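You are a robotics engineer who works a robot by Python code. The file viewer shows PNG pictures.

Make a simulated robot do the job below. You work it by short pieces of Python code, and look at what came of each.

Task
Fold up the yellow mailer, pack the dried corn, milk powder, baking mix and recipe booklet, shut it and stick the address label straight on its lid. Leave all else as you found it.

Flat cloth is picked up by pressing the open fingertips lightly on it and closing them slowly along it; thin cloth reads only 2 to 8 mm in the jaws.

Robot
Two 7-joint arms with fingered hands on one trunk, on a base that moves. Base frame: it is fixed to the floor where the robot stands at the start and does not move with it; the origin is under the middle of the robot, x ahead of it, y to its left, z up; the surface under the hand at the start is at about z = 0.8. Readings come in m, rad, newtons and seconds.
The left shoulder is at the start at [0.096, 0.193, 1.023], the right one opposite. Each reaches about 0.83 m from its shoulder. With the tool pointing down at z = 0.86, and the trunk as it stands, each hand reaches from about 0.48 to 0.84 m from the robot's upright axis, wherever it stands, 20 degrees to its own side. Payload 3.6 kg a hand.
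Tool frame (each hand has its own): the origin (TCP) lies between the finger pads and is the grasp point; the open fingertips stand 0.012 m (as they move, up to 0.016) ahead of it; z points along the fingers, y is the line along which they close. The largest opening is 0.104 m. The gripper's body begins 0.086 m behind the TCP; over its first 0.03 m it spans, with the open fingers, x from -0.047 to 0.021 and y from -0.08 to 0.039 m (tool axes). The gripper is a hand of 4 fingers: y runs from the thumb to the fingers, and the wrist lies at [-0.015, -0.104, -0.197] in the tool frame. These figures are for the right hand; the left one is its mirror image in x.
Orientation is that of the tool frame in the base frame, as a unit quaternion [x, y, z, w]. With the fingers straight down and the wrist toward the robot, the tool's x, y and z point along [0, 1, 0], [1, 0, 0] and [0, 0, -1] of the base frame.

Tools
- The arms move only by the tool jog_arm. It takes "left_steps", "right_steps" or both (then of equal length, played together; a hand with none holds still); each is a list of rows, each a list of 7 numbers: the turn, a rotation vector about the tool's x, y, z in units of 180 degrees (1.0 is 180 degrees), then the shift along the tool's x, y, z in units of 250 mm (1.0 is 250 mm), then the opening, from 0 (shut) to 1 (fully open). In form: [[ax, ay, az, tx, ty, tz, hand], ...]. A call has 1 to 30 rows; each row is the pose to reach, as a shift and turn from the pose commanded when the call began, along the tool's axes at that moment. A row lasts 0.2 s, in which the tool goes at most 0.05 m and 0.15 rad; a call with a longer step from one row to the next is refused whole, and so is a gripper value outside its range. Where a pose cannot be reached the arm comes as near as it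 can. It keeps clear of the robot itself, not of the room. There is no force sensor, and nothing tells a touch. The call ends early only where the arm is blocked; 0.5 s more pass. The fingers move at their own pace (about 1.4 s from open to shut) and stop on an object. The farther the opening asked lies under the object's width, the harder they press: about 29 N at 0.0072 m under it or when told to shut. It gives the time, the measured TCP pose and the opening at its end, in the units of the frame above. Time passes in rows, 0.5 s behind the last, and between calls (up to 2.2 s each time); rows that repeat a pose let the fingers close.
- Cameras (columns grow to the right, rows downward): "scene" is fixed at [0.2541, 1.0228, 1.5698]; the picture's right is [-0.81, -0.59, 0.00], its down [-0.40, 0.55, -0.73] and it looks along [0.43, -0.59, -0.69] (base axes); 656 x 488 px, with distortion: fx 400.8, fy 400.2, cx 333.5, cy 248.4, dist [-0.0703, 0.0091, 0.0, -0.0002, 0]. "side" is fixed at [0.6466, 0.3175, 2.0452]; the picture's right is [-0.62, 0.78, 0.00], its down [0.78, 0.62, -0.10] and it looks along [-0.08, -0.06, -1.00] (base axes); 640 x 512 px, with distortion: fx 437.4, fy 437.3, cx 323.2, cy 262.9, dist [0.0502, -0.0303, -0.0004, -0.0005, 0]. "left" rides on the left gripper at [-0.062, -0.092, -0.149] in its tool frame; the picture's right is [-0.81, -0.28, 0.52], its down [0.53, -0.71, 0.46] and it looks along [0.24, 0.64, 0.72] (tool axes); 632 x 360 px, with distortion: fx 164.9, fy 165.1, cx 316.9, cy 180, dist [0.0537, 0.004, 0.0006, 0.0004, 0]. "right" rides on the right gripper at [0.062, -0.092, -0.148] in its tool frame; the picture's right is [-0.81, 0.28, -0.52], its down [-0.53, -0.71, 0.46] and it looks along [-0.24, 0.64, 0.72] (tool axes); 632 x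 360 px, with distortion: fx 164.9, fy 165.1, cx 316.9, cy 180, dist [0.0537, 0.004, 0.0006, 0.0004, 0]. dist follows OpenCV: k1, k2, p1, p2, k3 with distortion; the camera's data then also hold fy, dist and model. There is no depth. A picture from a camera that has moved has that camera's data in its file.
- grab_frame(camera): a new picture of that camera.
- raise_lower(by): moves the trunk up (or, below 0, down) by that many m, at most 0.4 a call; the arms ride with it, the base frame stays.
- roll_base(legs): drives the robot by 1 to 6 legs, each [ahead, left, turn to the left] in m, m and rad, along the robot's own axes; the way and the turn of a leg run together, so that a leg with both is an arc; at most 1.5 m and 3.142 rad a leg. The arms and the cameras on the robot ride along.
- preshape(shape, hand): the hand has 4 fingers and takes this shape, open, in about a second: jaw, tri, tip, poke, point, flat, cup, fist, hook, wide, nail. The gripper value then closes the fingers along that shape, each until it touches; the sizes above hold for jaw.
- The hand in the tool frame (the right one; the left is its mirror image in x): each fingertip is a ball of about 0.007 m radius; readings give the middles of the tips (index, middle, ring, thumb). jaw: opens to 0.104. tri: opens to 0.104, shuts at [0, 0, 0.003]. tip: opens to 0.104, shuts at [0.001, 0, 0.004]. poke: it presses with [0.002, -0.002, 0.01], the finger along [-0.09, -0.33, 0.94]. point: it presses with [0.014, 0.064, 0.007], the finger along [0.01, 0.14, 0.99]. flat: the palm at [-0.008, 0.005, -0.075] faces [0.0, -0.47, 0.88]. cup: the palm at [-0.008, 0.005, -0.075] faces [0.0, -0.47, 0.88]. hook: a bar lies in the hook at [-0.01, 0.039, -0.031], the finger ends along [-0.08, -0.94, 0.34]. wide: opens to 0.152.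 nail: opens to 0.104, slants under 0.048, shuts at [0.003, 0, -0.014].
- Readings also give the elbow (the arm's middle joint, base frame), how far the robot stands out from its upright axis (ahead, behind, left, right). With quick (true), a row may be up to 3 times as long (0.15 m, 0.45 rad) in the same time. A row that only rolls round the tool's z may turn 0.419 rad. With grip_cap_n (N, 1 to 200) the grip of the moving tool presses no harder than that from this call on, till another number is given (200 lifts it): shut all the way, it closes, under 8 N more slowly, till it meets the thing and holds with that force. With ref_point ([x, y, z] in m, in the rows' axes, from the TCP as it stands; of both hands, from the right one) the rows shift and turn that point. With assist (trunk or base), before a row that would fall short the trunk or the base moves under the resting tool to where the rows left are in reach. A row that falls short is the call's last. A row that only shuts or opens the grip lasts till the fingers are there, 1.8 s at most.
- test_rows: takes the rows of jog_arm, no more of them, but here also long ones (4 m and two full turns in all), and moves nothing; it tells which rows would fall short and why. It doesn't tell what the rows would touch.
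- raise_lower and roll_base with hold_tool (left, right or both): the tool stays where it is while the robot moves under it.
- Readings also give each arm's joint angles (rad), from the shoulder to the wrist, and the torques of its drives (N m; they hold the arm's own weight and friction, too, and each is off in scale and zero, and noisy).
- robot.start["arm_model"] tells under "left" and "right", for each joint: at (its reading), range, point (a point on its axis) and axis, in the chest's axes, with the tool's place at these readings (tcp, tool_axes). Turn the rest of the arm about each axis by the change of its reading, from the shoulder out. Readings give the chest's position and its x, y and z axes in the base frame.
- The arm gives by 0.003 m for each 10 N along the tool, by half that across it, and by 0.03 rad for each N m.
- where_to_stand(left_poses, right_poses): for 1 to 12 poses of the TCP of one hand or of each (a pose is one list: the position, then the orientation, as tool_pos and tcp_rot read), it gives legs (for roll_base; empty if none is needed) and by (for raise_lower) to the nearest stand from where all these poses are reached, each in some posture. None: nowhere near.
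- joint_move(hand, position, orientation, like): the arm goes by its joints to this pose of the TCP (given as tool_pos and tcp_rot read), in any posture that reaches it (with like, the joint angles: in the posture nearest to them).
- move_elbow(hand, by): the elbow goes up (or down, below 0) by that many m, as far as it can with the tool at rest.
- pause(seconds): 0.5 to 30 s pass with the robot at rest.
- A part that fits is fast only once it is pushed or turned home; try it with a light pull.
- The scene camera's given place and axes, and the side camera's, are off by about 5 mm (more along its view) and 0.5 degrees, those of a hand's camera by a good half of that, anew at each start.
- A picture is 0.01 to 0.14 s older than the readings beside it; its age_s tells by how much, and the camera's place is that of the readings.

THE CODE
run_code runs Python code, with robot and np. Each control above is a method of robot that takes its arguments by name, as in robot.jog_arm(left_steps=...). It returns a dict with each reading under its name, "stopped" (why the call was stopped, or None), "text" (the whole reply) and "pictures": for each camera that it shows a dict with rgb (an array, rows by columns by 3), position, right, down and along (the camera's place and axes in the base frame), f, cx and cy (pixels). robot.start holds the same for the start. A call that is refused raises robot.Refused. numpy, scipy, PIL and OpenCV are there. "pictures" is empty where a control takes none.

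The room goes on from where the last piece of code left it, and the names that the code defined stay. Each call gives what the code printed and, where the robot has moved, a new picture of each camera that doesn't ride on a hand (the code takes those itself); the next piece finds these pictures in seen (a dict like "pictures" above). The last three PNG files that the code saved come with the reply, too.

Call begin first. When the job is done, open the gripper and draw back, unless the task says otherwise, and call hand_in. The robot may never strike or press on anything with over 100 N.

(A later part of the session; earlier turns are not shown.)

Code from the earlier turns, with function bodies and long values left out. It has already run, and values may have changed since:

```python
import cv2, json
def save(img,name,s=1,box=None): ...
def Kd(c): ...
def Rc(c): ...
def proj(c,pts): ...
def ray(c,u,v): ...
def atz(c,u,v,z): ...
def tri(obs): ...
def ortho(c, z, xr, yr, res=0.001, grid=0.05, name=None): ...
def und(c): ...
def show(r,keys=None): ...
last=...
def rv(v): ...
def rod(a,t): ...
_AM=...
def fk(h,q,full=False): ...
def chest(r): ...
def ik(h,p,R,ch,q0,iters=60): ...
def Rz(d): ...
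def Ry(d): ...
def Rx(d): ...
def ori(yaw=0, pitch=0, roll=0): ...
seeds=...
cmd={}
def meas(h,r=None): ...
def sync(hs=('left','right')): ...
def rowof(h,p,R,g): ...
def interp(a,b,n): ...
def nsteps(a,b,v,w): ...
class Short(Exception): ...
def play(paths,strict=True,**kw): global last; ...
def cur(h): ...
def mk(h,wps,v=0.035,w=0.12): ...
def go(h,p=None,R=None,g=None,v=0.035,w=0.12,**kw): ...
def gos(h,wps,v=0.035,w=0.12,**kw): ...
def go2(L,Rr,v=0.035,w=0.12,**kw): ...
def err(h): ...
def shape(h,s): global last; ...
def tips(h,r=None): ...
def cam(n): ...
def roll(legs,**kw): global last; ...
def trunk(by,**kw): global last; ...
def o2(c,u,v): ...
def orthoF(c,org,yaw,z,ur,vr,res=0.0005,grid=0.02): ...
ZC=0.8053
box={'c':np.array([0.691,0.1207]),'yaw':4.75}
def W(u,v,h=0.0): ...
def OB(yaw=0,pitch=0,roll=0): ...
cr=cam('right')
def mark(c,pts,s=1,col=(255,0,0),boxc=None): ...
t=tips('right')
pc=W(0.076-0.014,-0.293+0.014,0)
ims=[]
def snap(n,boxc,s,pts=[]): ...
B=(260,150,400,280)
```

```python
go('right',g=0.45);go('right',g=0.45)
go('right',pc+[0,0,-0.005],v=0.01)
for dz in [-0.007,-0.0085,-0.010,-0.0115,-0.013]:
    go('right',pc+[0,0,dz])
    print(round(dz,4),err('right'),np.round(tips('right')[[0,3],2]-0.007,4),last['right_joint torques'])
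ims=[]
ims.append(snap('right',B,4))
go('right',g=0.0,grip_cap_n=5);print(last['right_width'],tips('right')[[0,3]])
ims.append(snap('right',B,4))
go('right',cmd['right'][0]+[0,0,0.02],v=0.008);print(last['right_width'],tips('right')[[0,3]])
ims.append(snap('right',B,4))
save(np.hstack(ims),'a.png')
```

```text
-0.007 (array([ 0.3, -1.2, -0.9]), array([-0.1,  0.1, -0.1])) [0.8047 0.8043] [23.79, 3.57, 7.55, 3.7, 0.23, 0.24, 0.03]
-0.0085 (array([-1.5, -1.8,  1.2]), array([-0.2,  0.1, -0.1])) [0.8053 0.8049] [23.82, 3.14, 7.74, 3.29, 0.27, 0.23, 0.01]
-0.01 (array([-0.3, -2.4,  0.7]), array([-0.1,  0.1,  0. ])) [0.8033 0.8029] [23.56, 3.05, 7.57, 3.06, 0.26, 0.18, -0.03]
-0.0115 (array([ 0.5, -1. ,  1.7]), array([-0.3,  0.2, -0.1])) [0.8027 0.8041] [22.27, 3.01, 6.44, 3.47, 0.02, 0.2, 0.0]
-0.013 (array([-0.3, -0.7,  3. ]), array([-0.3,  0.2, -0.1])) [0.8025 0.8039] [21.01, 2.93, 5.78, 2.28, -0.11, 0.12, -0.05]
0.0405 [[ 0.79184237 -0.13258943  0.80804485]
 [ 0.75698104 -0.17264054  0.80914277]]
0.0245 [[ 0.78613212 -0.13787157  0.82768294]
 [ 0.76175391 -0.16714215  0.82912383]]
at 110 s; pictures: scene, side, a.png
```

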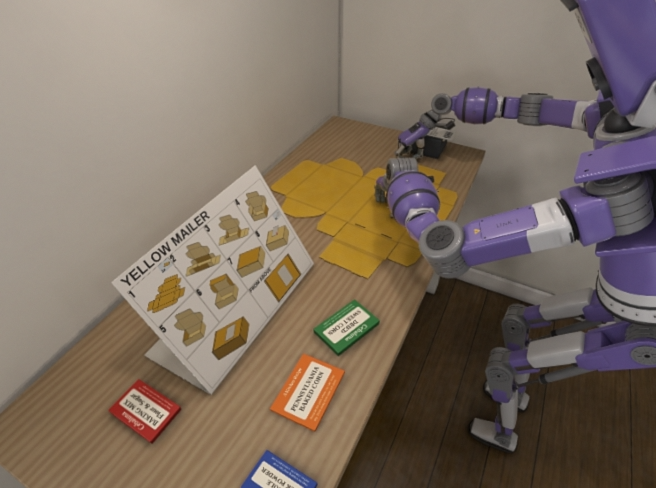

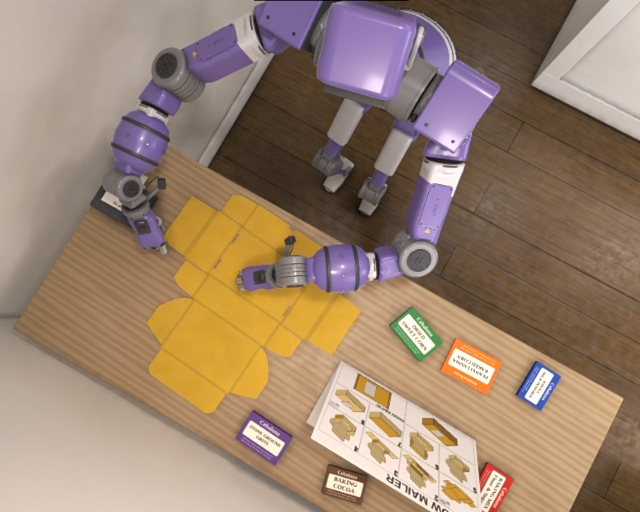

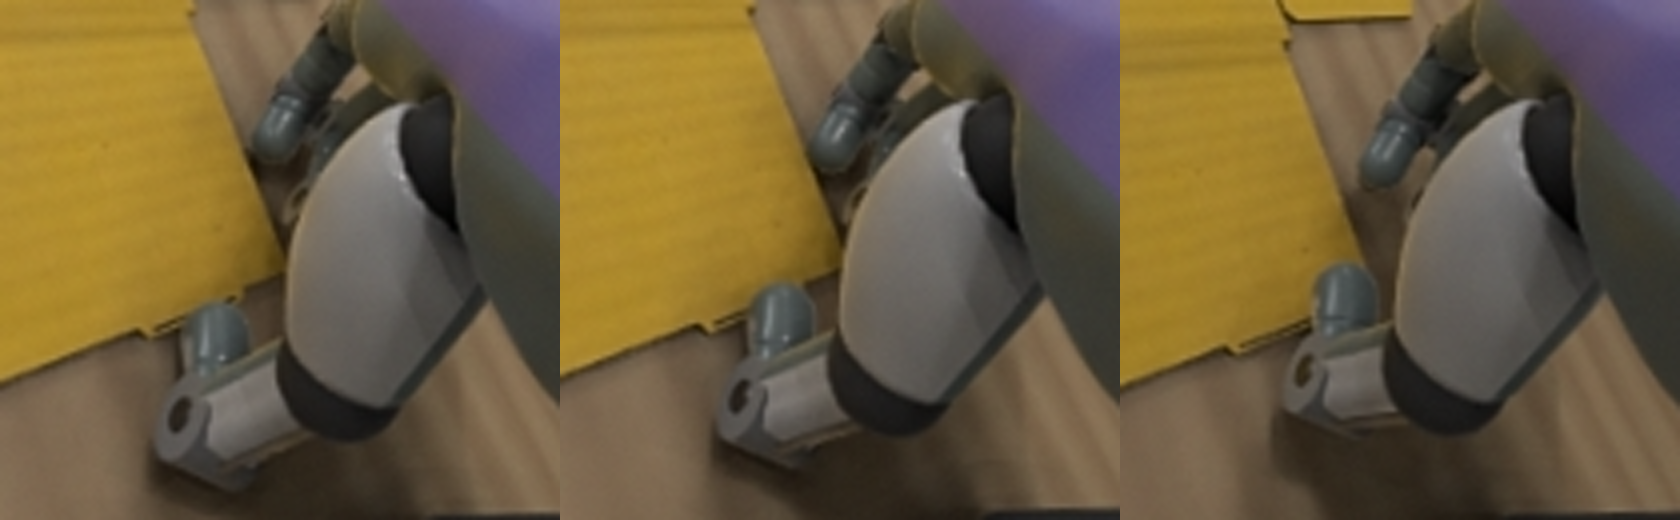

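```python
go('right',[0.74,-0.16,0.95],g=1.0,grip_cap_n=200)
shape('right','jaw')
go('right',[0.58,-0.15,0.95],ori(25))
go('left',[0.69,0.125,0.810])
go('left',[0.66,0.117,0.810],ori(-44),v=0.01)
cr=cam('right');save(orthoF(cr,box['c'],box['yaw'],ZC,(-0.25,0.42),(-0.32,0.32),0.0008,0.05),'a.png')
print(err('left'))
```

```text
(array([2.6, 0.6, 3.6]), array([-0.1, -0.3,  0.1]))
at 117 s; pictures: scene, side, a.png
```

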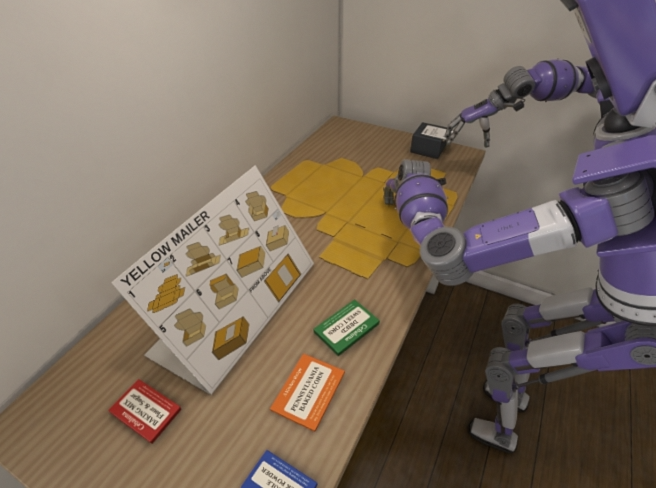

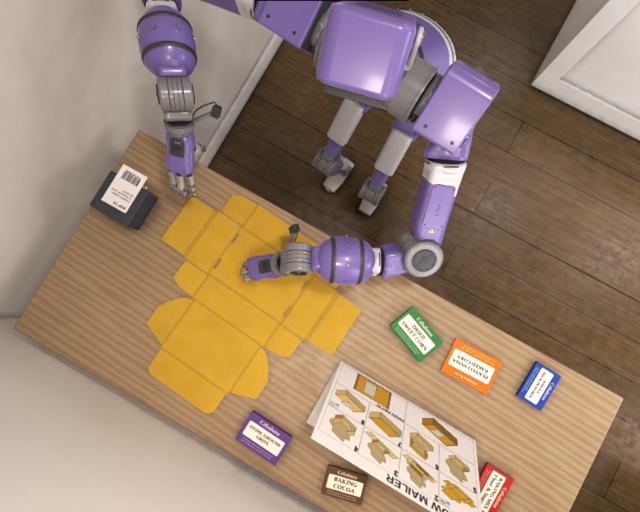

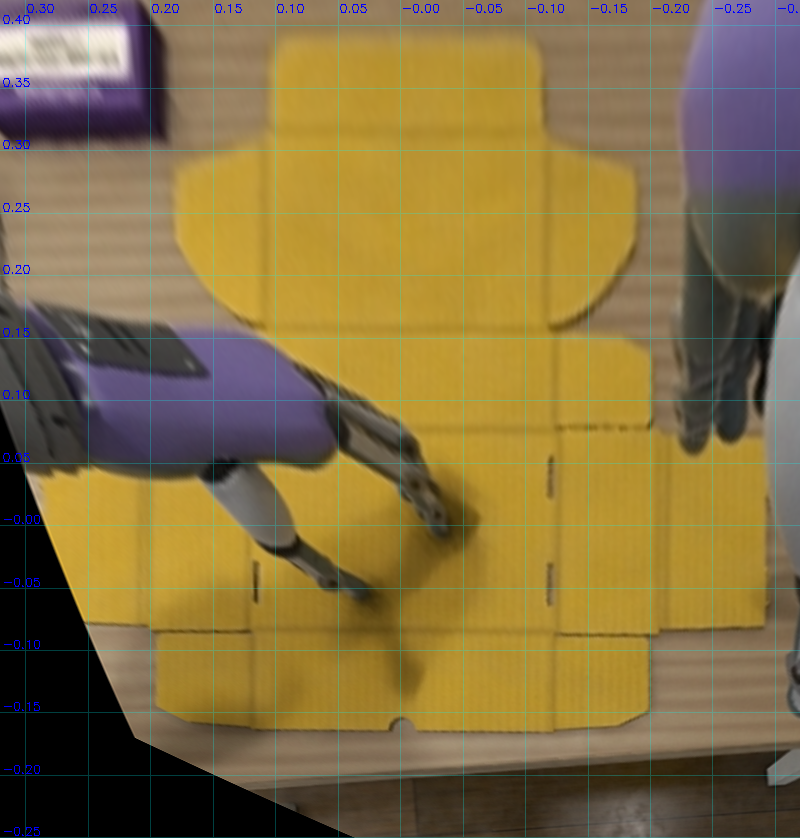

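```python
go('left',[0.66,0.117,0.88])
shape('left','flat');go('left',g=1.0)
print(last['left_fingertips'])
def tcp_for(h,pt,R,off): return np.array(pt)-R@np.array(off)
off=np.array(last['left_fingertips'][1]);Rl=ori(-30)
go('left',tcp_for('left',W(0.05,0,0.04),Rl,off),Rl)
for hh in [0.012,0.008,0.005,0.002,0.0]:
    go('left',tcp_for('left',W(0.05,0,hh),Rl,off));print(hh,err('left'),np.round(tips('left')[:,2]-0.007,4),last['left_joint torques'])
go('left',tcp_for('left',W(0.02,0,0.0),Rl,off),v=0.006);print(err('left'),np.round(tips('left')[:,2]-0.007,4),last['left_joint torques'])
cr=cam('right');save(orthoF(cr,box['c'],box['yaw'],ZC,(-0.25,0.42),(-0.32,0.32),0.0008,0.05),'a.png')
```

```text
[[-0.0109, 0.0956, -0.0252], [0.0106, 0.1057, -0.019], [0.0333, 0.0983, -0.0245], [-0.0406, 0.0579, -0.0469]]
0.012 (array([ 0.6,  1.8, -1.1]), array([-0.2,  0. ,  0.3])) [0.8155 0.8092 0.8147 0.8373] [14.16, 0.9, 5.91, 2.61, -0.26, 0.74, 0.12]
0.008 (array([ 1.7, -0.1,  0. ]), array([-0.1, -0.2,  0.3])) [0.8129 0.8068 0.8122 0.8345] [13.6, 1.22, 6.03, 2.62, -0.25, 0.7, 0.08]
0.005 (array([ 0.9,  0.1, -0.1]), array([-0.1, -0.2,  0.3])) [0.8098 0.8037 0.8091 0.8314] [13.64, 1.24, 5.96, 2.74, -0.2, 0.71, 0.1]
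0.002 (array([ 1.6, -0.8,  0. ]), array([-0.3, -0.3,  0.4])) [0.8073 0.8019 0.8065 0.8287] [13.55, 2.13, 5.62, 2.91, -0.16, 0.69, 0.08]
0.0 (array([2.3, 0.3, 0.9]), array([-0.3, -0.3,  0.3])) [0.8062 0.8031 0.8054 0.8276] [12.9, 2.57, 5.62, 2.75, -0.18, 0.45, 0.15]
(array([ 1.6,  0.9, -0.2]), array([-0.4, -0.6,  0.4])) [0.8056 0.8009 0.8049 0.8268] [10.74, 2.44, 4.1, 2.79, 0.2, 0.06, 0.1]
at 127 s; pictures: scene, side, a.png
```

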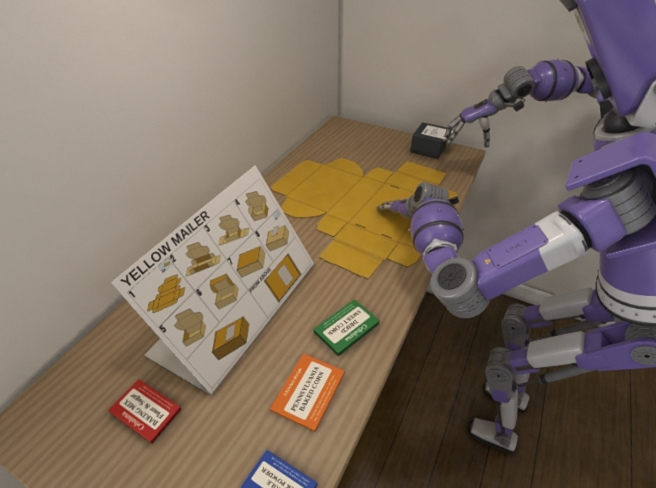

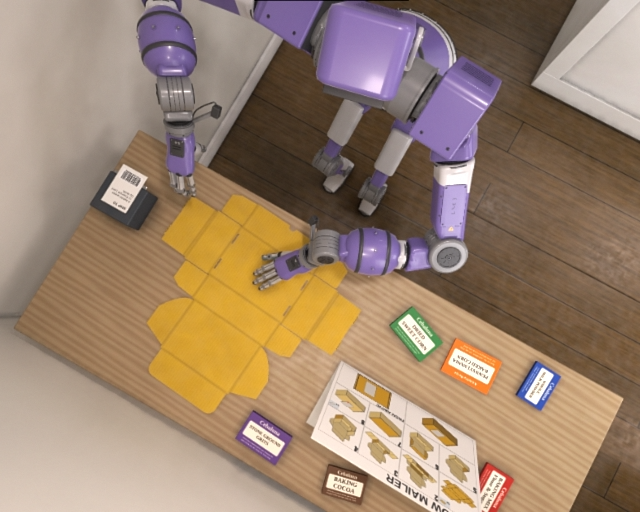

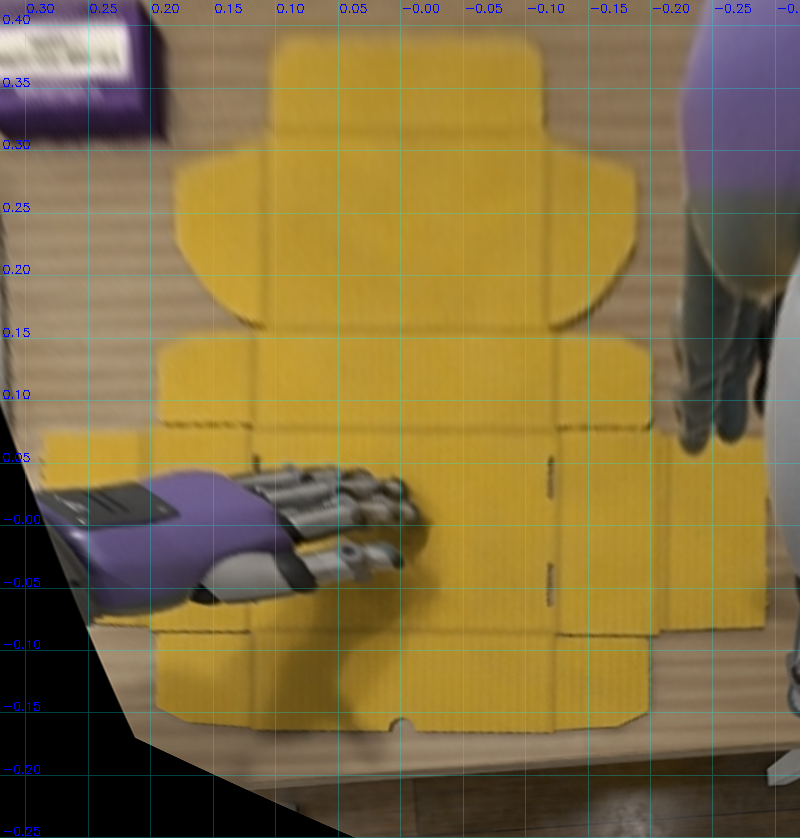

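```python
go('left',cmd['left'][0]+[0,0,0.07])
shape('left','poke');shape('right','poke')
go2((W(0.05,0.25,0.09),OB(-10)),(W(0.05,-0.25,0.09),OB(20)))
print(last['left_fingertips'],last['right_fingertips'])
def ftip(h,i=0): return np.array(last[h+'_fingertips'][i])
oL=ftip('left');oR=ftip('right');RL=OB(-10);RR=OB(20)
def both(pl,pr,**kw): return go2((tcp_for('left',pl,RL,oL),RL),(tcp_for('right',pr,RR,oR),RR),**kw)
both(W(0.092,0.25,0.03),W(0.092,-0.25,0.03))
for hh in [0.009,0.006,0.004,0.002]:
    both(W(0.092,0.25,hh),W(0.092,-0.25,hh),v=0.01)
    print(hh,err('left')[0],err('right')[0],np.round(tips('left')[0],4),np.round(tips('right')[0],4),last['left_joint torques'][:4],last['right_joint torques'][:4])
both(W(0.05,0.25,0.002),W(0.05,-0.25,0.002),v=0.005)
print(err('left')[0],err('right')[0],np.round(tips('left')[0],4),np.round(tips('right')[0],4))
cr=cam('right');save(orthoF(cr,box['c'],box['yaw'],ZC,(-0.25,0.42),(-0.32,0.32),0.0008,0.05),'a.png')
```

```text
[[-0.0023, 0.0012, 0.0024], [0.009, -0.0036, -0.0475], [0.0247, -0.0077, -0.0542], [-0.0061, -0.0032, -0.0411]] [[0.0027, 0.0008, 0.0025], [-0.0083, -0.0029, -0.0472], [-0.0249, -0.007, -0.0554], [0.0069, -0.003, -0.0407]]
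0.009 [1.2 1.2 1.1] [ 0.3 -0.9  0. ] [0.7632 0.3787 0.8154] [ 0.8037 -0.1217  0.8143] [16.6, 3.63, 5.76, 2.29] [24.78, 2.67, 8.26, 3.22]
0.006 [ 0.2  0.  -0.4] [ 1.4 -0.8 -0.1] [0.7622 0.3775 0.8109] [ 0.8048 -0.1216  0.8112] [16.31, 3.58, 5.57, 2.16] [23.74, 2.32, 8.75, 3.0]
0.004 [0.3 0.  0.4] [ 1.3 -1.  -0.6] [0.7623 0.3775 0.8097] [ 0.8047 -0.1218  0.8087] [16.37, 3.78, 5.68, 2.44] [23.89, 2.4, 8.47, 3.25]
0.002 [1.1 0.8 0.5] [ 1.6 -0.9  0.9] [0.7621 0.3789 0.8062] [ 0.8041 -0.122   0.8075] [14.58, 3.48, 4.63, 1.76] [21.03, 2.16, 7.14, 2.76]
[2.  0.1 1.5] [0.2 0.3 0.1] [0.7183 0.3741 0.8093] [ 0.7603 -0.1259  0.8073]
at 140 s; pictures: scene, side, a.png
```

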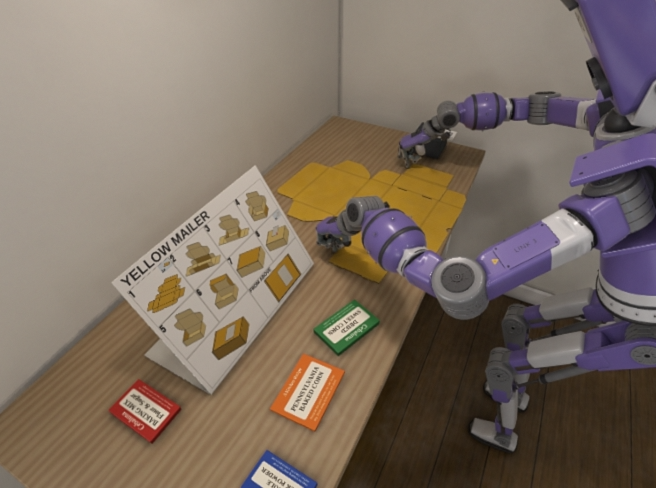

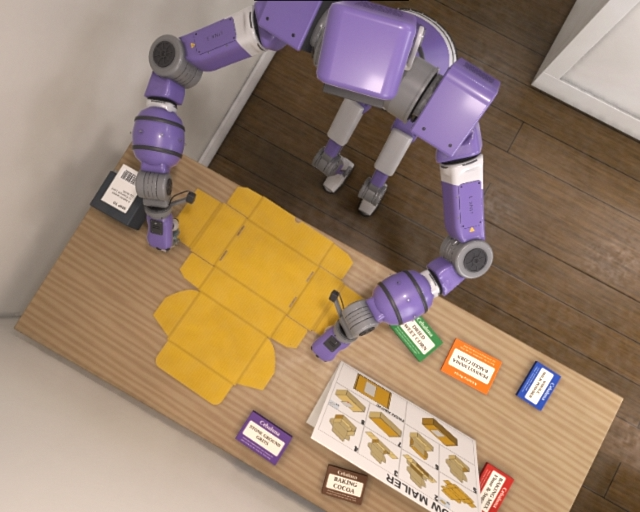

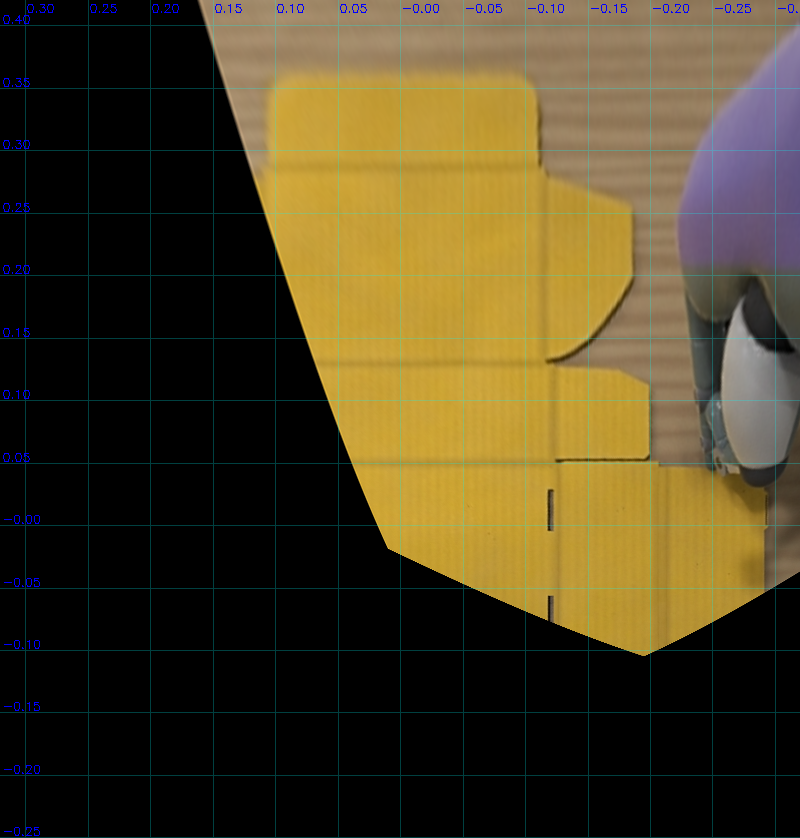

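```python
c0=W(-0.030,0)[:2];y0=4.75;c1=np.array([0.541,0.108]);y1=8.5
pl=[];pr=[]
for t in np.linspace(0,1,26)[1:]:
    box={'c':c0+(c1-c0)*t,'yaw':y0+(y1-y0)*t}
    pl.append((tcp_for('left',W(0.080,0.25,0.002),RL,oL),RL,1.0));pr.append((tcp_for('right',W(0.080,-0.25,0.002),RR,oR),RR,1.0))
play({'left':pl,'right':pr})
both(W(0.09,0.25,0.012),W(0.09,-0.25,0.012))
both(W(0.09,0.25,0.12),W(0.09,-0.25,0.12))
roll([[-0.09,-0.035,0.071]])
show(last)
cl=cam('left');cr=cam('right')
save(np.hstack([orthoF(c,box['c'],box['yaw'],ZC,(-0.25,0.42),(-0.32,0.32),0.0008,0.05) for c in (cl,cr)]),'a.png')
```

```text
base [0.0324, 0.0387, 0.153] None
left [0.4853 0.3591 0.9268] [0.712 0.702 0.    0.002] w 0.0 q [ 1.31  1.18 -0.81  2.15  0.95 -1.24  0.71] elb [0.14 0.53 1.08]
right [ 0.595  -0.1324  0.9287] [ 0.509  0.861 -0.001 -0.002] w 0.0 q [ 1.61  1.19 -1.12  1.94  1.17 -1.04  0.42] elb [ 0.3  -0.39  1.11]
chest [0.0837, 0.0473, 1.1701] 28.7 trav [-0.394, 0.142] base [0.0324, 0.0387, 0.153] stop None
at 149 s; pictures: scene, side, a.png
```

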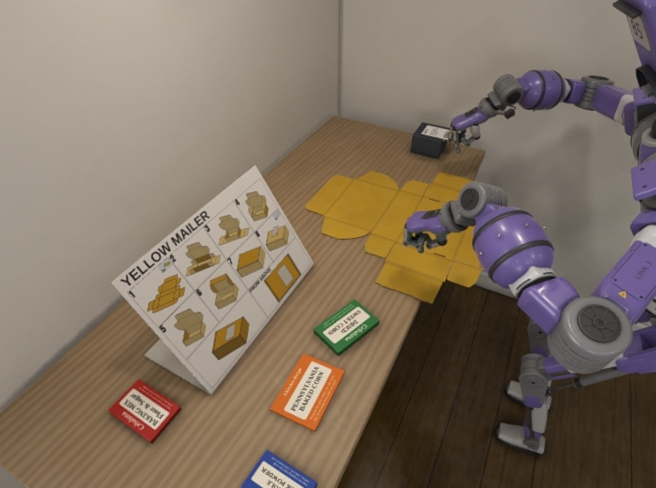

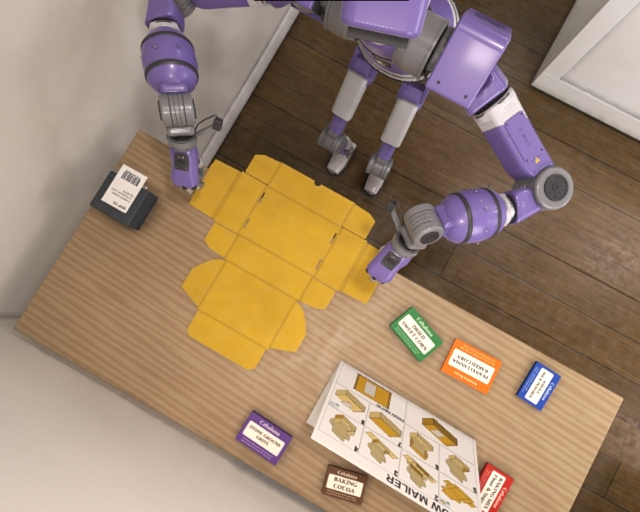

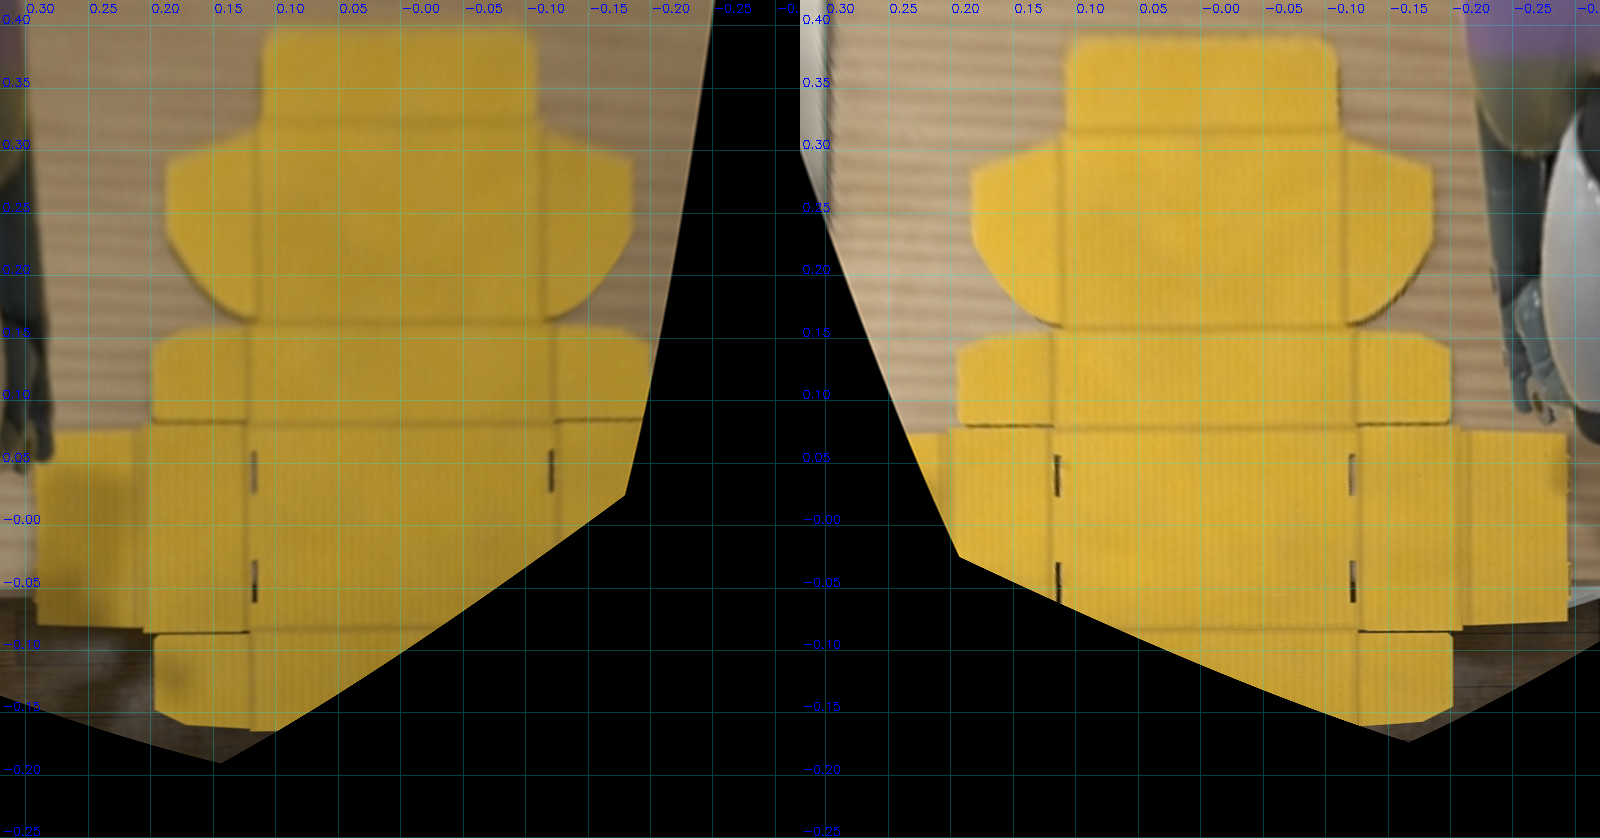

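```python
box={'c':W(-0.001,-0.003)[:2],'yaw':8.8}
ang=dict(F=0,B=0,FL=0,FR=0,BL=0,BR=0,L=0,R=0,L1=0,L2=0,R1=0,R2=0,lid=0,DL=0,DR=0,T=0)
def Hm(R=np.eye(3),t=(0,0,0)):
    M=np.eye(4);M[:3,:3]=R;M[:3,3]=t;return M
def panels(a=None,bx=None):
    a={**ang,**(a or {})};bx=bx or box
    M0=Hm(Rz(bx['yaw'])@Ry(bx.get('tilt',0)),np.r_[bx['c'],ZC+bx.get('dz',0)]);out={}
    def add(n,M,pts): out[n]=(M,np.array([(M@np.array([p[0],p[1],0,1]))[:3] for p in pts]))
    add('base',M0,[(-.081,-.1255),(.081,-.1255),(.081,.1255),(-.081,.1255)])
    MF=M0@Hm(Ry(a['F']),(-.081,0,0));add('F',MF,[(0,-.122),(-.080,-.122),(-.080,.122),(0,.122)])
    MB=M0@Hm(Ry(-a['B']),(.081,0,0));add('B',MB,[(0,-.122),(.081,-.122),(.081,.122),(0,.122)])
    ML=MB@Hm(Ry(-a['lid']),(.081,0,0));add('lid',ML,[(0,-.115),(.159,-.115),(.159,.115),(0,.115)])
    MT=ML@Hm(Ry(-a['T']),(.159,0,0));add('T',MT,[(0,-.11),(.06,-.11),(.075,-.095),(.075,.095),(.06,.11),(0,.11)])
    for s,n in ((1,'L'),(-1,'R')):
        add('F'+n,MF@Hm(Rx(s*a['F'+n]),(0,s*.122,0)),[(-.003,0),(-.003,s*.077),(-.064,s*.077),(-.076,s*.053),(-.079,0)])
        add('B'+n,MB@Hm(Rx(s*a['B'+n]),(0,s*.122,0)),[(.003,0),(.003,s*.077),(.064,s*.077),(.076,s*.053),(.079,0)])
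        M1=M0@Hm(Rx(s*a[n]),(0,s*.1255,0));add(n,M1,[(-.083,0),(-.083,s*.080),(.083,s*.080),(.083,0)])
        M2=M1@Hm(Rx(s*a[n+'1']),(0,s*.080,0));add(n+'1',M2,[(-.079,0),(-.079,s*.008),(.079,s*.008),(.079,0)])
        M3=M2@Hm(Rx(s*a[n+'2']),(0,s*.008,0));add(n+'2',M3,[(-.078,0),(-.076,s*.078),(.076,s*.078),(.078,0)])
        add('D'+n,ML@Hm(Rx(s*a['D'+n]),(0,s*.115,0)),[(.003,0),(.008,s*.02),(.03,s*.047),(.07,s*.072),(.126,s*.072),(.152,0)])
    return out
def overlay(c,s=2,boxc=None,a=None,bx=None,only=None,pts=[],col=(255,0,0)):
    im=c['rgb'];off=np.zeros(2)
    if boxc is not None: im=im[boxc[1]:boxc[3],boxc[0]:boxc[2]];off=np.array(boxc[:2])
    im=cv2.resize(im,None,fx=s,fy=s,interpolation=cv2.INTER_CUBIC)
    for n,(M,Pn) in panels(a,bx).items():
        if only is not None and n not in only: continue
        for i in range(len(Pn)):
            seg=np.linspace(Pn[i],Pn[(i+1)%len(Pn)],8);uv=proj(c,seg)
            if (np.abs(uv)>950).any():continue
            q=((uv-off+0.5)*s-0.5)*8
            cv2.polylines(im,[np.round(q).astype(np.int32)],False,col,1,cv2.LINE_AA,3)
    if len(pts):
        for uv in proj(c,pts):
            q=(uv-off+0.5)*s-0.5;cv2.circle(im,(int(round(q[0])),int(round(q[1]))),3,(0,0,255),-1)
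    return im
def toB(p): return (np.array(p)-np.r_[box['c'],ZC])@Rz(box['yaw'])
def ikbest(h,p,R,n=8):
    rs=np.random.RandomState(0);best=None;m=_AM[h]['rng']
    for q0 in [last[h+'_joint angles']]+seeds[:n]:
        q,e,el=ik(h,p,R,chest(last),q0)
        mg=np.minimum(q-m[:,0],m[:,1]-q).min()
        if best is None or (e>1e-3,-mg)<(best[1]>1e-3,-best[2]): best=(np.round(q,2),e,mg,np.round(el,2))
    return best
def frameZ(z,y):
    z=np.array(z,float);z/=np.linalg.norm(z);y=np.array(y,float);y=y-z*(y@z);y/=np.linalg.norm(y);return np.array([np.cross(y,z),y,z]).T
oP=np.array([0.0144,0.0632,-0.0005])
for yaw in (0,20,40):
  for rl in (0,45,70,90,120):
    R=Rz(box['yaw']+yaw)@frameZ([1,0,-0.15],[0,np.sin(np.radians(rl)),np.cos(np.radians(rl))])
    print(yaw,rl,[(lambda b:(round(b[1],3),round(b[2],2)))(ikbest('right',tcp_for('right',pt,R,oP),R)) for pt in (W(-0.14,-0.04,-0.015),W(-0.06,-0.04,0.06))],ikbest('right',tcp_for('right',W(-0.14,-0.04,-0.015),R,oP),R)[::3])
Tc=cam('side');Sc=cam('scene')
save(np.hstack([overlay(Tc,3,(160,130,400,380)),overlay(Sc,3,(290,100,530,350))]),'a.png')
```

```text
0 0 [(np.float64(0.0), np.float64(0.37)), (np.float64(0.0), np.float64(0.65))] (array([ 0.5 ,  0.35, -1.28,  1.22, -2.04, -1.63,  2.33]), array([ 0.15, -0.22,  0.86]))
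0 45 [(np.float64(0.0), np.float64(0.79)), (np.float64(0.0), np.float64(0.63))] (array([ 0.57,  0.78, -1.37,  1.67, -2.06, -1.22,  1.66]), array([ 0.18, -0.33,  0.92]))
0 70 [(np.float64(0.0), np.float64(0.56)), (np.float64(0.0), np.float64(0.41))] (array([-0.12,  0.4 , -0.23,  1.95, -0.36,  0.47, -0.68]), array([ 0.  , -0.28,  0.91]))
0 90 [(np.float64(0.0), np.float64(0.34)), (np.float64(0.0), np.float64(0.24))] (array([-0.11,  0.6 , -0.31,  2.17, -0.65,  0.11, -0.56]), array([ 0.03, -0.33,  0.93]))
0 120 [(np.float64(0.0), np.float64(0.08)), (np.float64(0.0), np.float64(0.06))] (array([ 0.7 ,  1.07, -1.25,  2.43, -0.6 , -0.74, -0.61]), array([ 0.21, -0.39,  0.99]))
20 0 [(np.float64(0.0), np.float64(0.52)), (np.float64(0.0), np.float64(0.57))] (array([ 0.13,  0.12, -0.3 ,  1.26, -0.03,  1.19,  0.02]), array([ 0.05, -0.18,  0.86]))
20 45 [(np.float64(0.0), np.float64(0.89)), (np.float64(0.0), np.float64(0.79))] (array([ 0.14,  0.49, -0.36,  1.56, -0.22,  0.93, -0.32]), array([ 0.08, -0.29,  0.89]))
20 70 [(np.float64(0.0), np.float64(0.71)), (np.float64(0.0), np.float64(0.62))] (array([ 0.15,  0.72, -0.4 ,  1.81, -0.33,  0.65, -0.46]), array([ 0.1 , -0.34,  0.92]))
20 90 [(np.float64(0.0), np.float64(0.5)), (np.float64(0.0), np.float64(0.47))] (array([ 0.21,  0.92, -0.51,  2.02, -0.43,  0.36, -0.53]), array([ 0.13, -0.38,  0.96]))
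20 120 [(np.float64(0.0), np.float64(0.21)), (np.float64(0.0), np.float64(0.25))] (array([ 0.79,  1.2 , -1.16,  2.3 , -0.17, -0.21, -0.97]), array([ 0.22, -0.41,  1.03]))
40 0 [(np.float64(0.0), np.float64(0.76)), (np.float64(0.0), np.float64(0.94))] (array([ 0.36,  0.43, -0.67,  1.19,  0.16,  1.25,  0.14]), array([ 0.13, -0.25,  0.87]))
40 45 [(np.float64(0.0), np.float64(0.87)), (np.float64(0.0), np.float64(1.03))] (array([ 0.52,  0.69, -0.74,  1.35, -0.11,  1.14, -0.2 ]), array([ 0.18, -0.32,  0.91]))
40 70 [(np.float64(0.0), np.float64(0.94)), (np.float64(0.0), np.float64(0.93))] (array([ 0.57,  0.85, -0.74,  1.57, -0.31,  0.94, -0.32]), array([ 0.2 , -0.35,  0.94]))
40 90 [(np.float64(0.0), np.float64(0.74)), (np.float64(0.0), np.float64(0.78))] (array([ 0.66,  1.  , -0.84,  1.78, -0.45,  0.72, -0.39]), array([ 0.22, -0.38,  0.98]))
40 120 [(np.float64(0.0), np.float64(0.42)), (np.float64(0.0), np.float64(0.51))] (array([ 1.56,  1.19, -1.85,  2.1 , -0.21,  0.21, -0.83]), array([ 0.29, -0.4 ,  1.08]))
at 149 s; pictures: a.png
```

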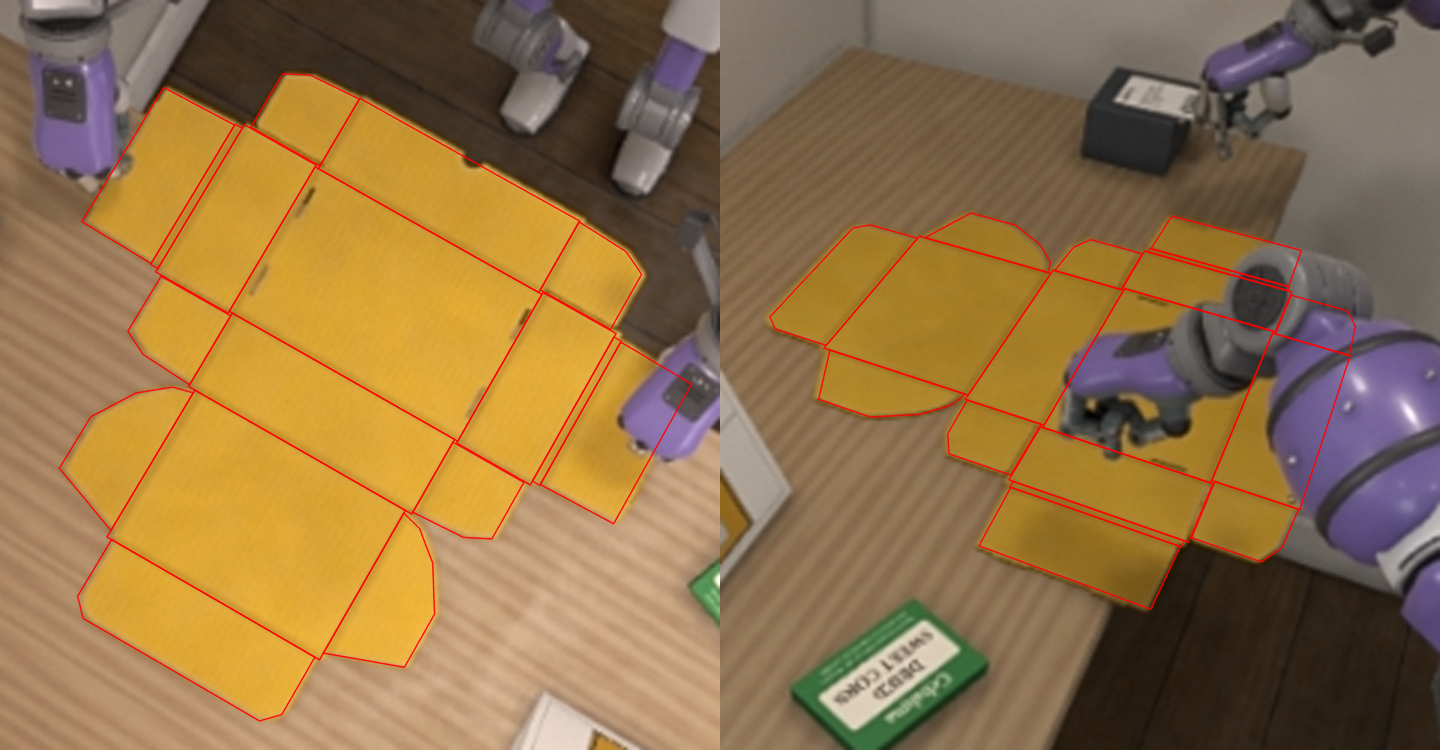

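```python
def test(h,wps,v=0.1,w=0.3):
    path=mk(h,wps,v,w)
    r=robot.test_rows(**{h+'_steps':[rowof(h,*x) for x in path[:30]]});print(len(path),r['text'][:700]);return r
shape('left','jaw');go('left',g=0.7)
gos('left',[(W(0.0,0.02,0.10),OB(-80)),(W(0.0,0.02,0.02),OB(-85))])
go('left',W(0.0,0.02,0.0055),v=0.005);print(err('left'),last['left_joint torques'])
shape('right','point')
def RP(h,yaw,rl,dn=0.1):
    s=1 if h=='right' else -1
    return Rz(box['yaw']+yaw)@frameZ([1,0,-dn],[0,s*np.sin(np.radians(rl)),np.cos(np.radians(rl))])
Rp=RP('right',20,35)
wps=[(W(-0.12,-0.22,0.14),OB(25,30)),(tcp_for('right',W(-0.20,-0.08,0.08),Rp,oP),Rp),(tcp_for('right',W(-0.20,-0.05,-0.025),Rp,oP),Rp)]
test('right',wps)
```

```text
(array([0.3, 1.4, 3.8]), array([-0.3, -0. , -0. ])) [12.93, 1.16, 3.47, 1.45, -0.06, 0.0, 0.09]
8 right hand would fall short: row 2, 3, 4 (row 2: joint 4 at its end (1 is at the shoulder); short by 0.018 m and 0.07 rad; another posture of the arm reaches the last pose; with assist the robot looks for a place from which the rows are in reach)
right fingertips at the last pose, as now bent (base frame): [[0.352, 0.025, 0.78], [0.333, -0.055, 0.74], [0.335, -0.069, 0.748], [0.332, -0.001, 0.756]]
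at 158 s; pictures: scene, side
```

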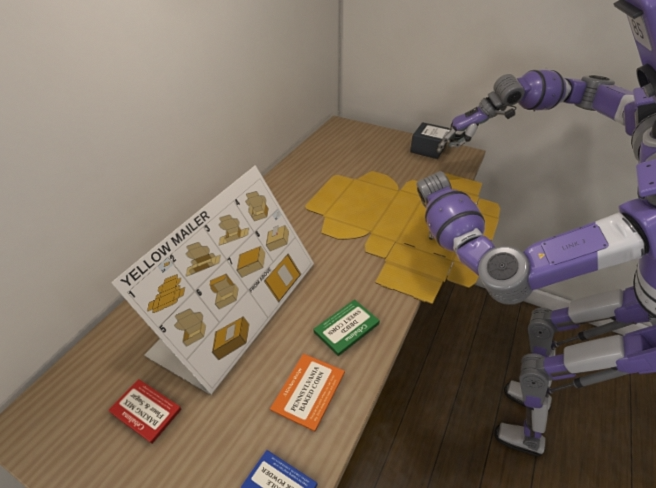

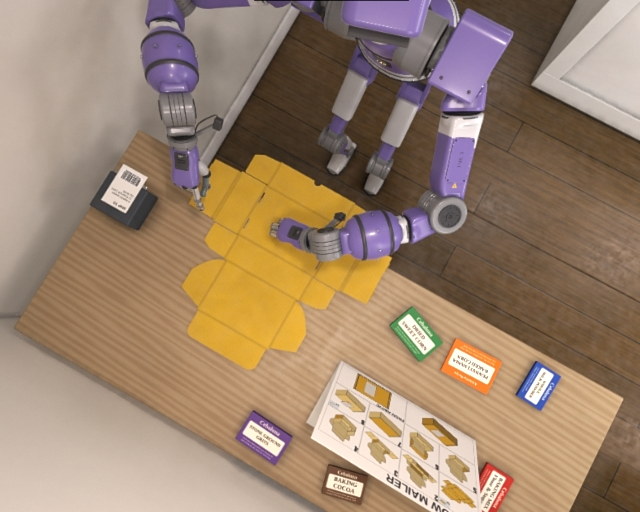

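```python
wps=[(W(-0.0,-0.24,0.15),OB(20,50)),(tcp_for('right',W(-0.08,-0.16,0.15),Rp,oP),Rp),(tcp_for('right',W(-0.19,-0.08,0.08),Rp,oP),Rp),(tcp_for('right',W(-0.19,-0.05,-0.025),Rp,oP),Rp)]
r=test('right',wps);print(r.keys())
```

```text
10 every row is in reach
right fingertips at the last pose, as now bent (base frame): [[0.361, 0.027, 0.78], [0.343, -0.053, 0.74], [0.345, -0.067, 0.748], [0.342, 0.0, 0.756]]
dict_keys(['stopped', 'text', 'every row is in reach', 'right fingertips at the last pose, as now bent (base frame)', 'pictures'])
at 158 s; pictures: scene, side
```

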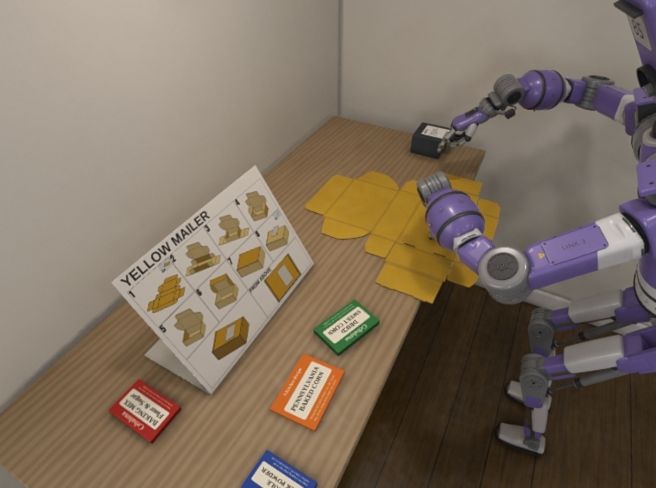

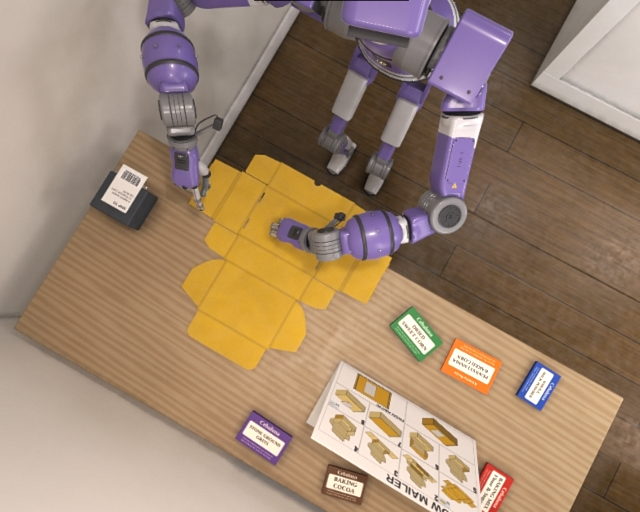

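```python
gos('right',wps)
oP=ftip('right');print(oP)
def arcF(th,v=-0.045,r=0.063,d=0.007):
    t=np.radians(th);return W(-0.081-r*np.cos(t)-d*np.sin(t),v,r*np.sin(t)-d*np.cos(t)-0.001)
def fp(h,pt,R,off): return (tcp_for(h,pt,R,off),R)
gos('right',[fp('right',W(-0.144,-0.045,-0.02),Rp,oP)])
gos('right',[fp('right',arcF(th),Rp,oP) for th in np.arange(0,51,5)],v=0.01)
print(err('right'),err('left'),last['right_joint torques'])
c1=cam('left');i1=overlay(c1,1.5,a={'F':50},only=['F','FL','FR','base'])
gos('right',[fp('right',arcF(th),Rp,oP) for th in np.arange(45,-11,-5)],v=0.01)
c2=cam('left');i2=overlay(c2,1.5,a={'F':30},only=['F','FL','FR','base'])
c3=cam('right');i3=overlay(c3,1.5,a={'F':30},only=['F','FL','FR','base'])
save(np.vstack([i1,i2,i3]),'a.png')
```

```text
[ 0.0146  0.0632 -0.0003]
(array([ 0.3,  0.5, -1.9]), array([-0.1, -0.5,  0.4])) (array([ 1. , -0.6,  6.8]), array([ 0.1,  0. , -0. ])) [11.33, 5.02, 6.82, 8.03, 0.08, -1.34, 0.17]
at 171 s; pictures: scene, side, a.png
```

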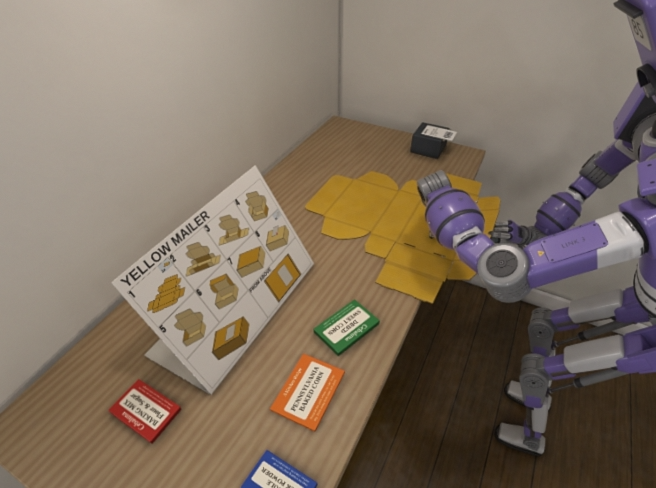

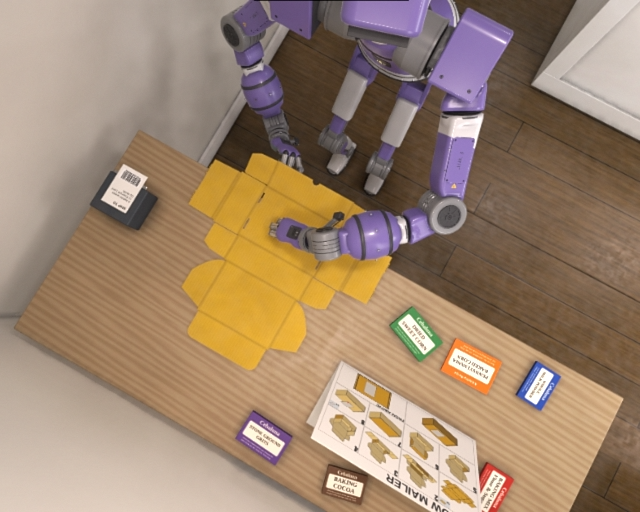

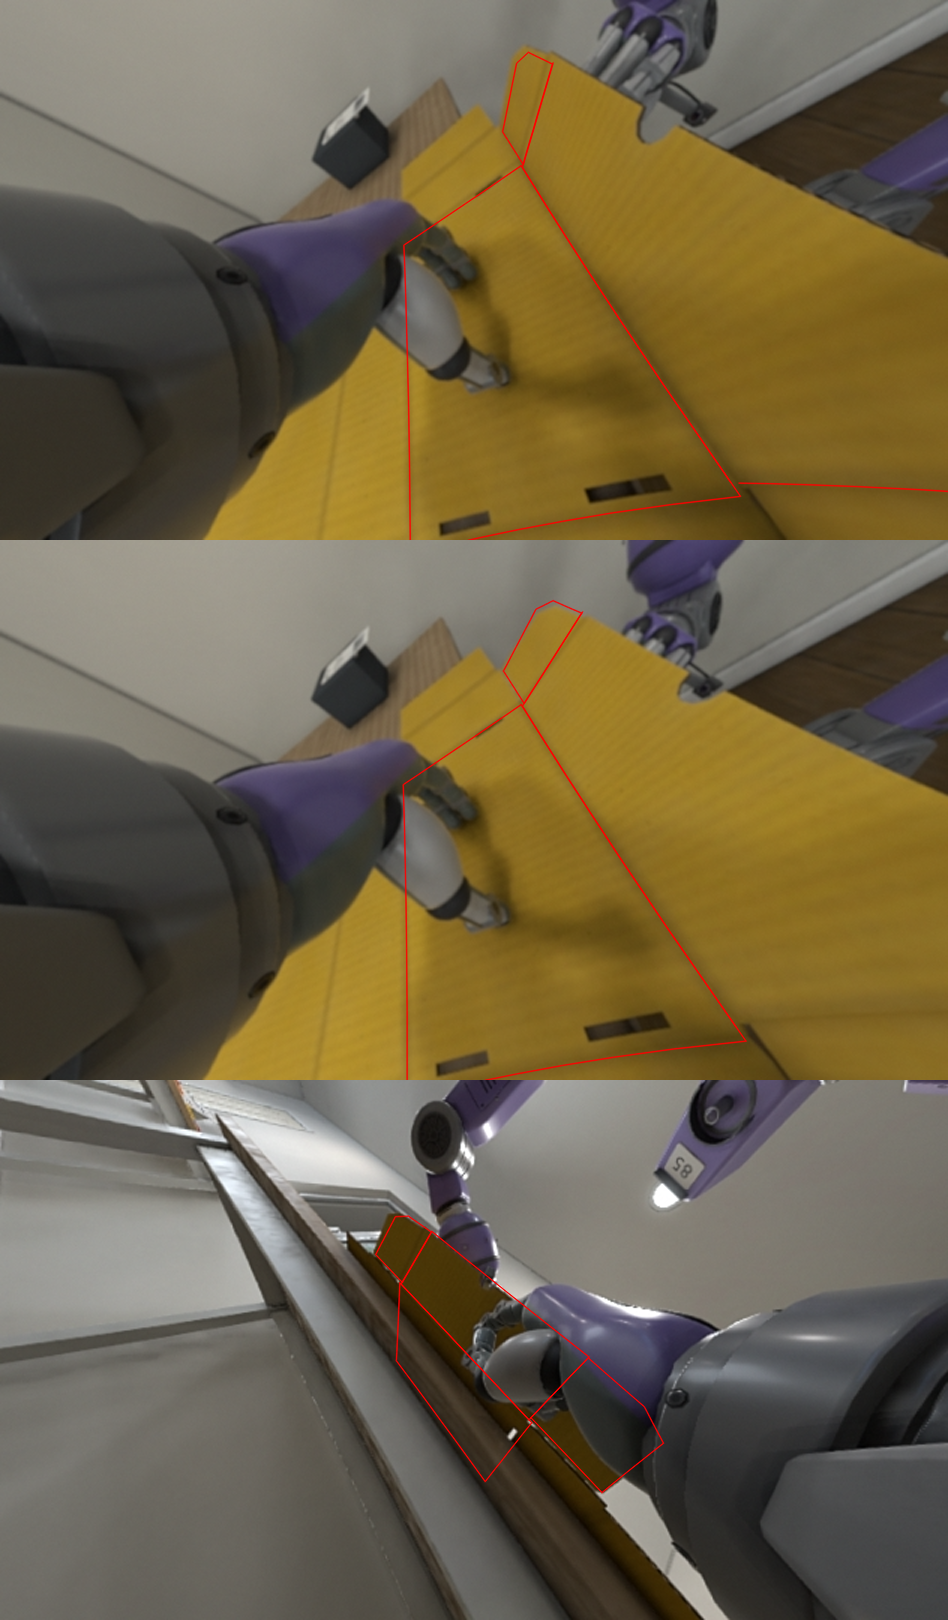

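```python
go('left',W(0.0,0.02,0.003),v=0.005)
gos('right',[fp('right',arcF(th),Rp,oP) for th in np.arange(10,111,5)],v=0.01)
print(err('right'),err('left'),last['right_joint torques'],toB(tips('right')[0]))
c1=cam('left');i1=overlay(c1,1.5,a={'F':110},only=['F','FL','FR','base'])
gos('right',[fp('right',arcF(th),Rp,oP) for th in np.arange(105,59,-5)],v=0.01)
c2=cam('left');i2=overlay(c2,1.5,a={'F':90},only=['F','FL','FR','base'])
c3=cam('right');i3=overlay(c3,1.5,a={'F':90},only=['F','FL','FR','base'])
save(np.vstack([i1,i2,i3]),'a.png')
```

```text
(array([0.1, 1. , 0.7]), array([ 0.2, -0.7,  0.5])) (array([ 0.7, -1.5,  6.5]), array([ 0. , -0.2, -0. ])) [12.64, 5.3, 7.61, 5.16, 0.54, -0.65, 0.03] [-0.06634738 -0.04447863  0.06130724]
at 180 s; pictures: scene, side, a.png
```

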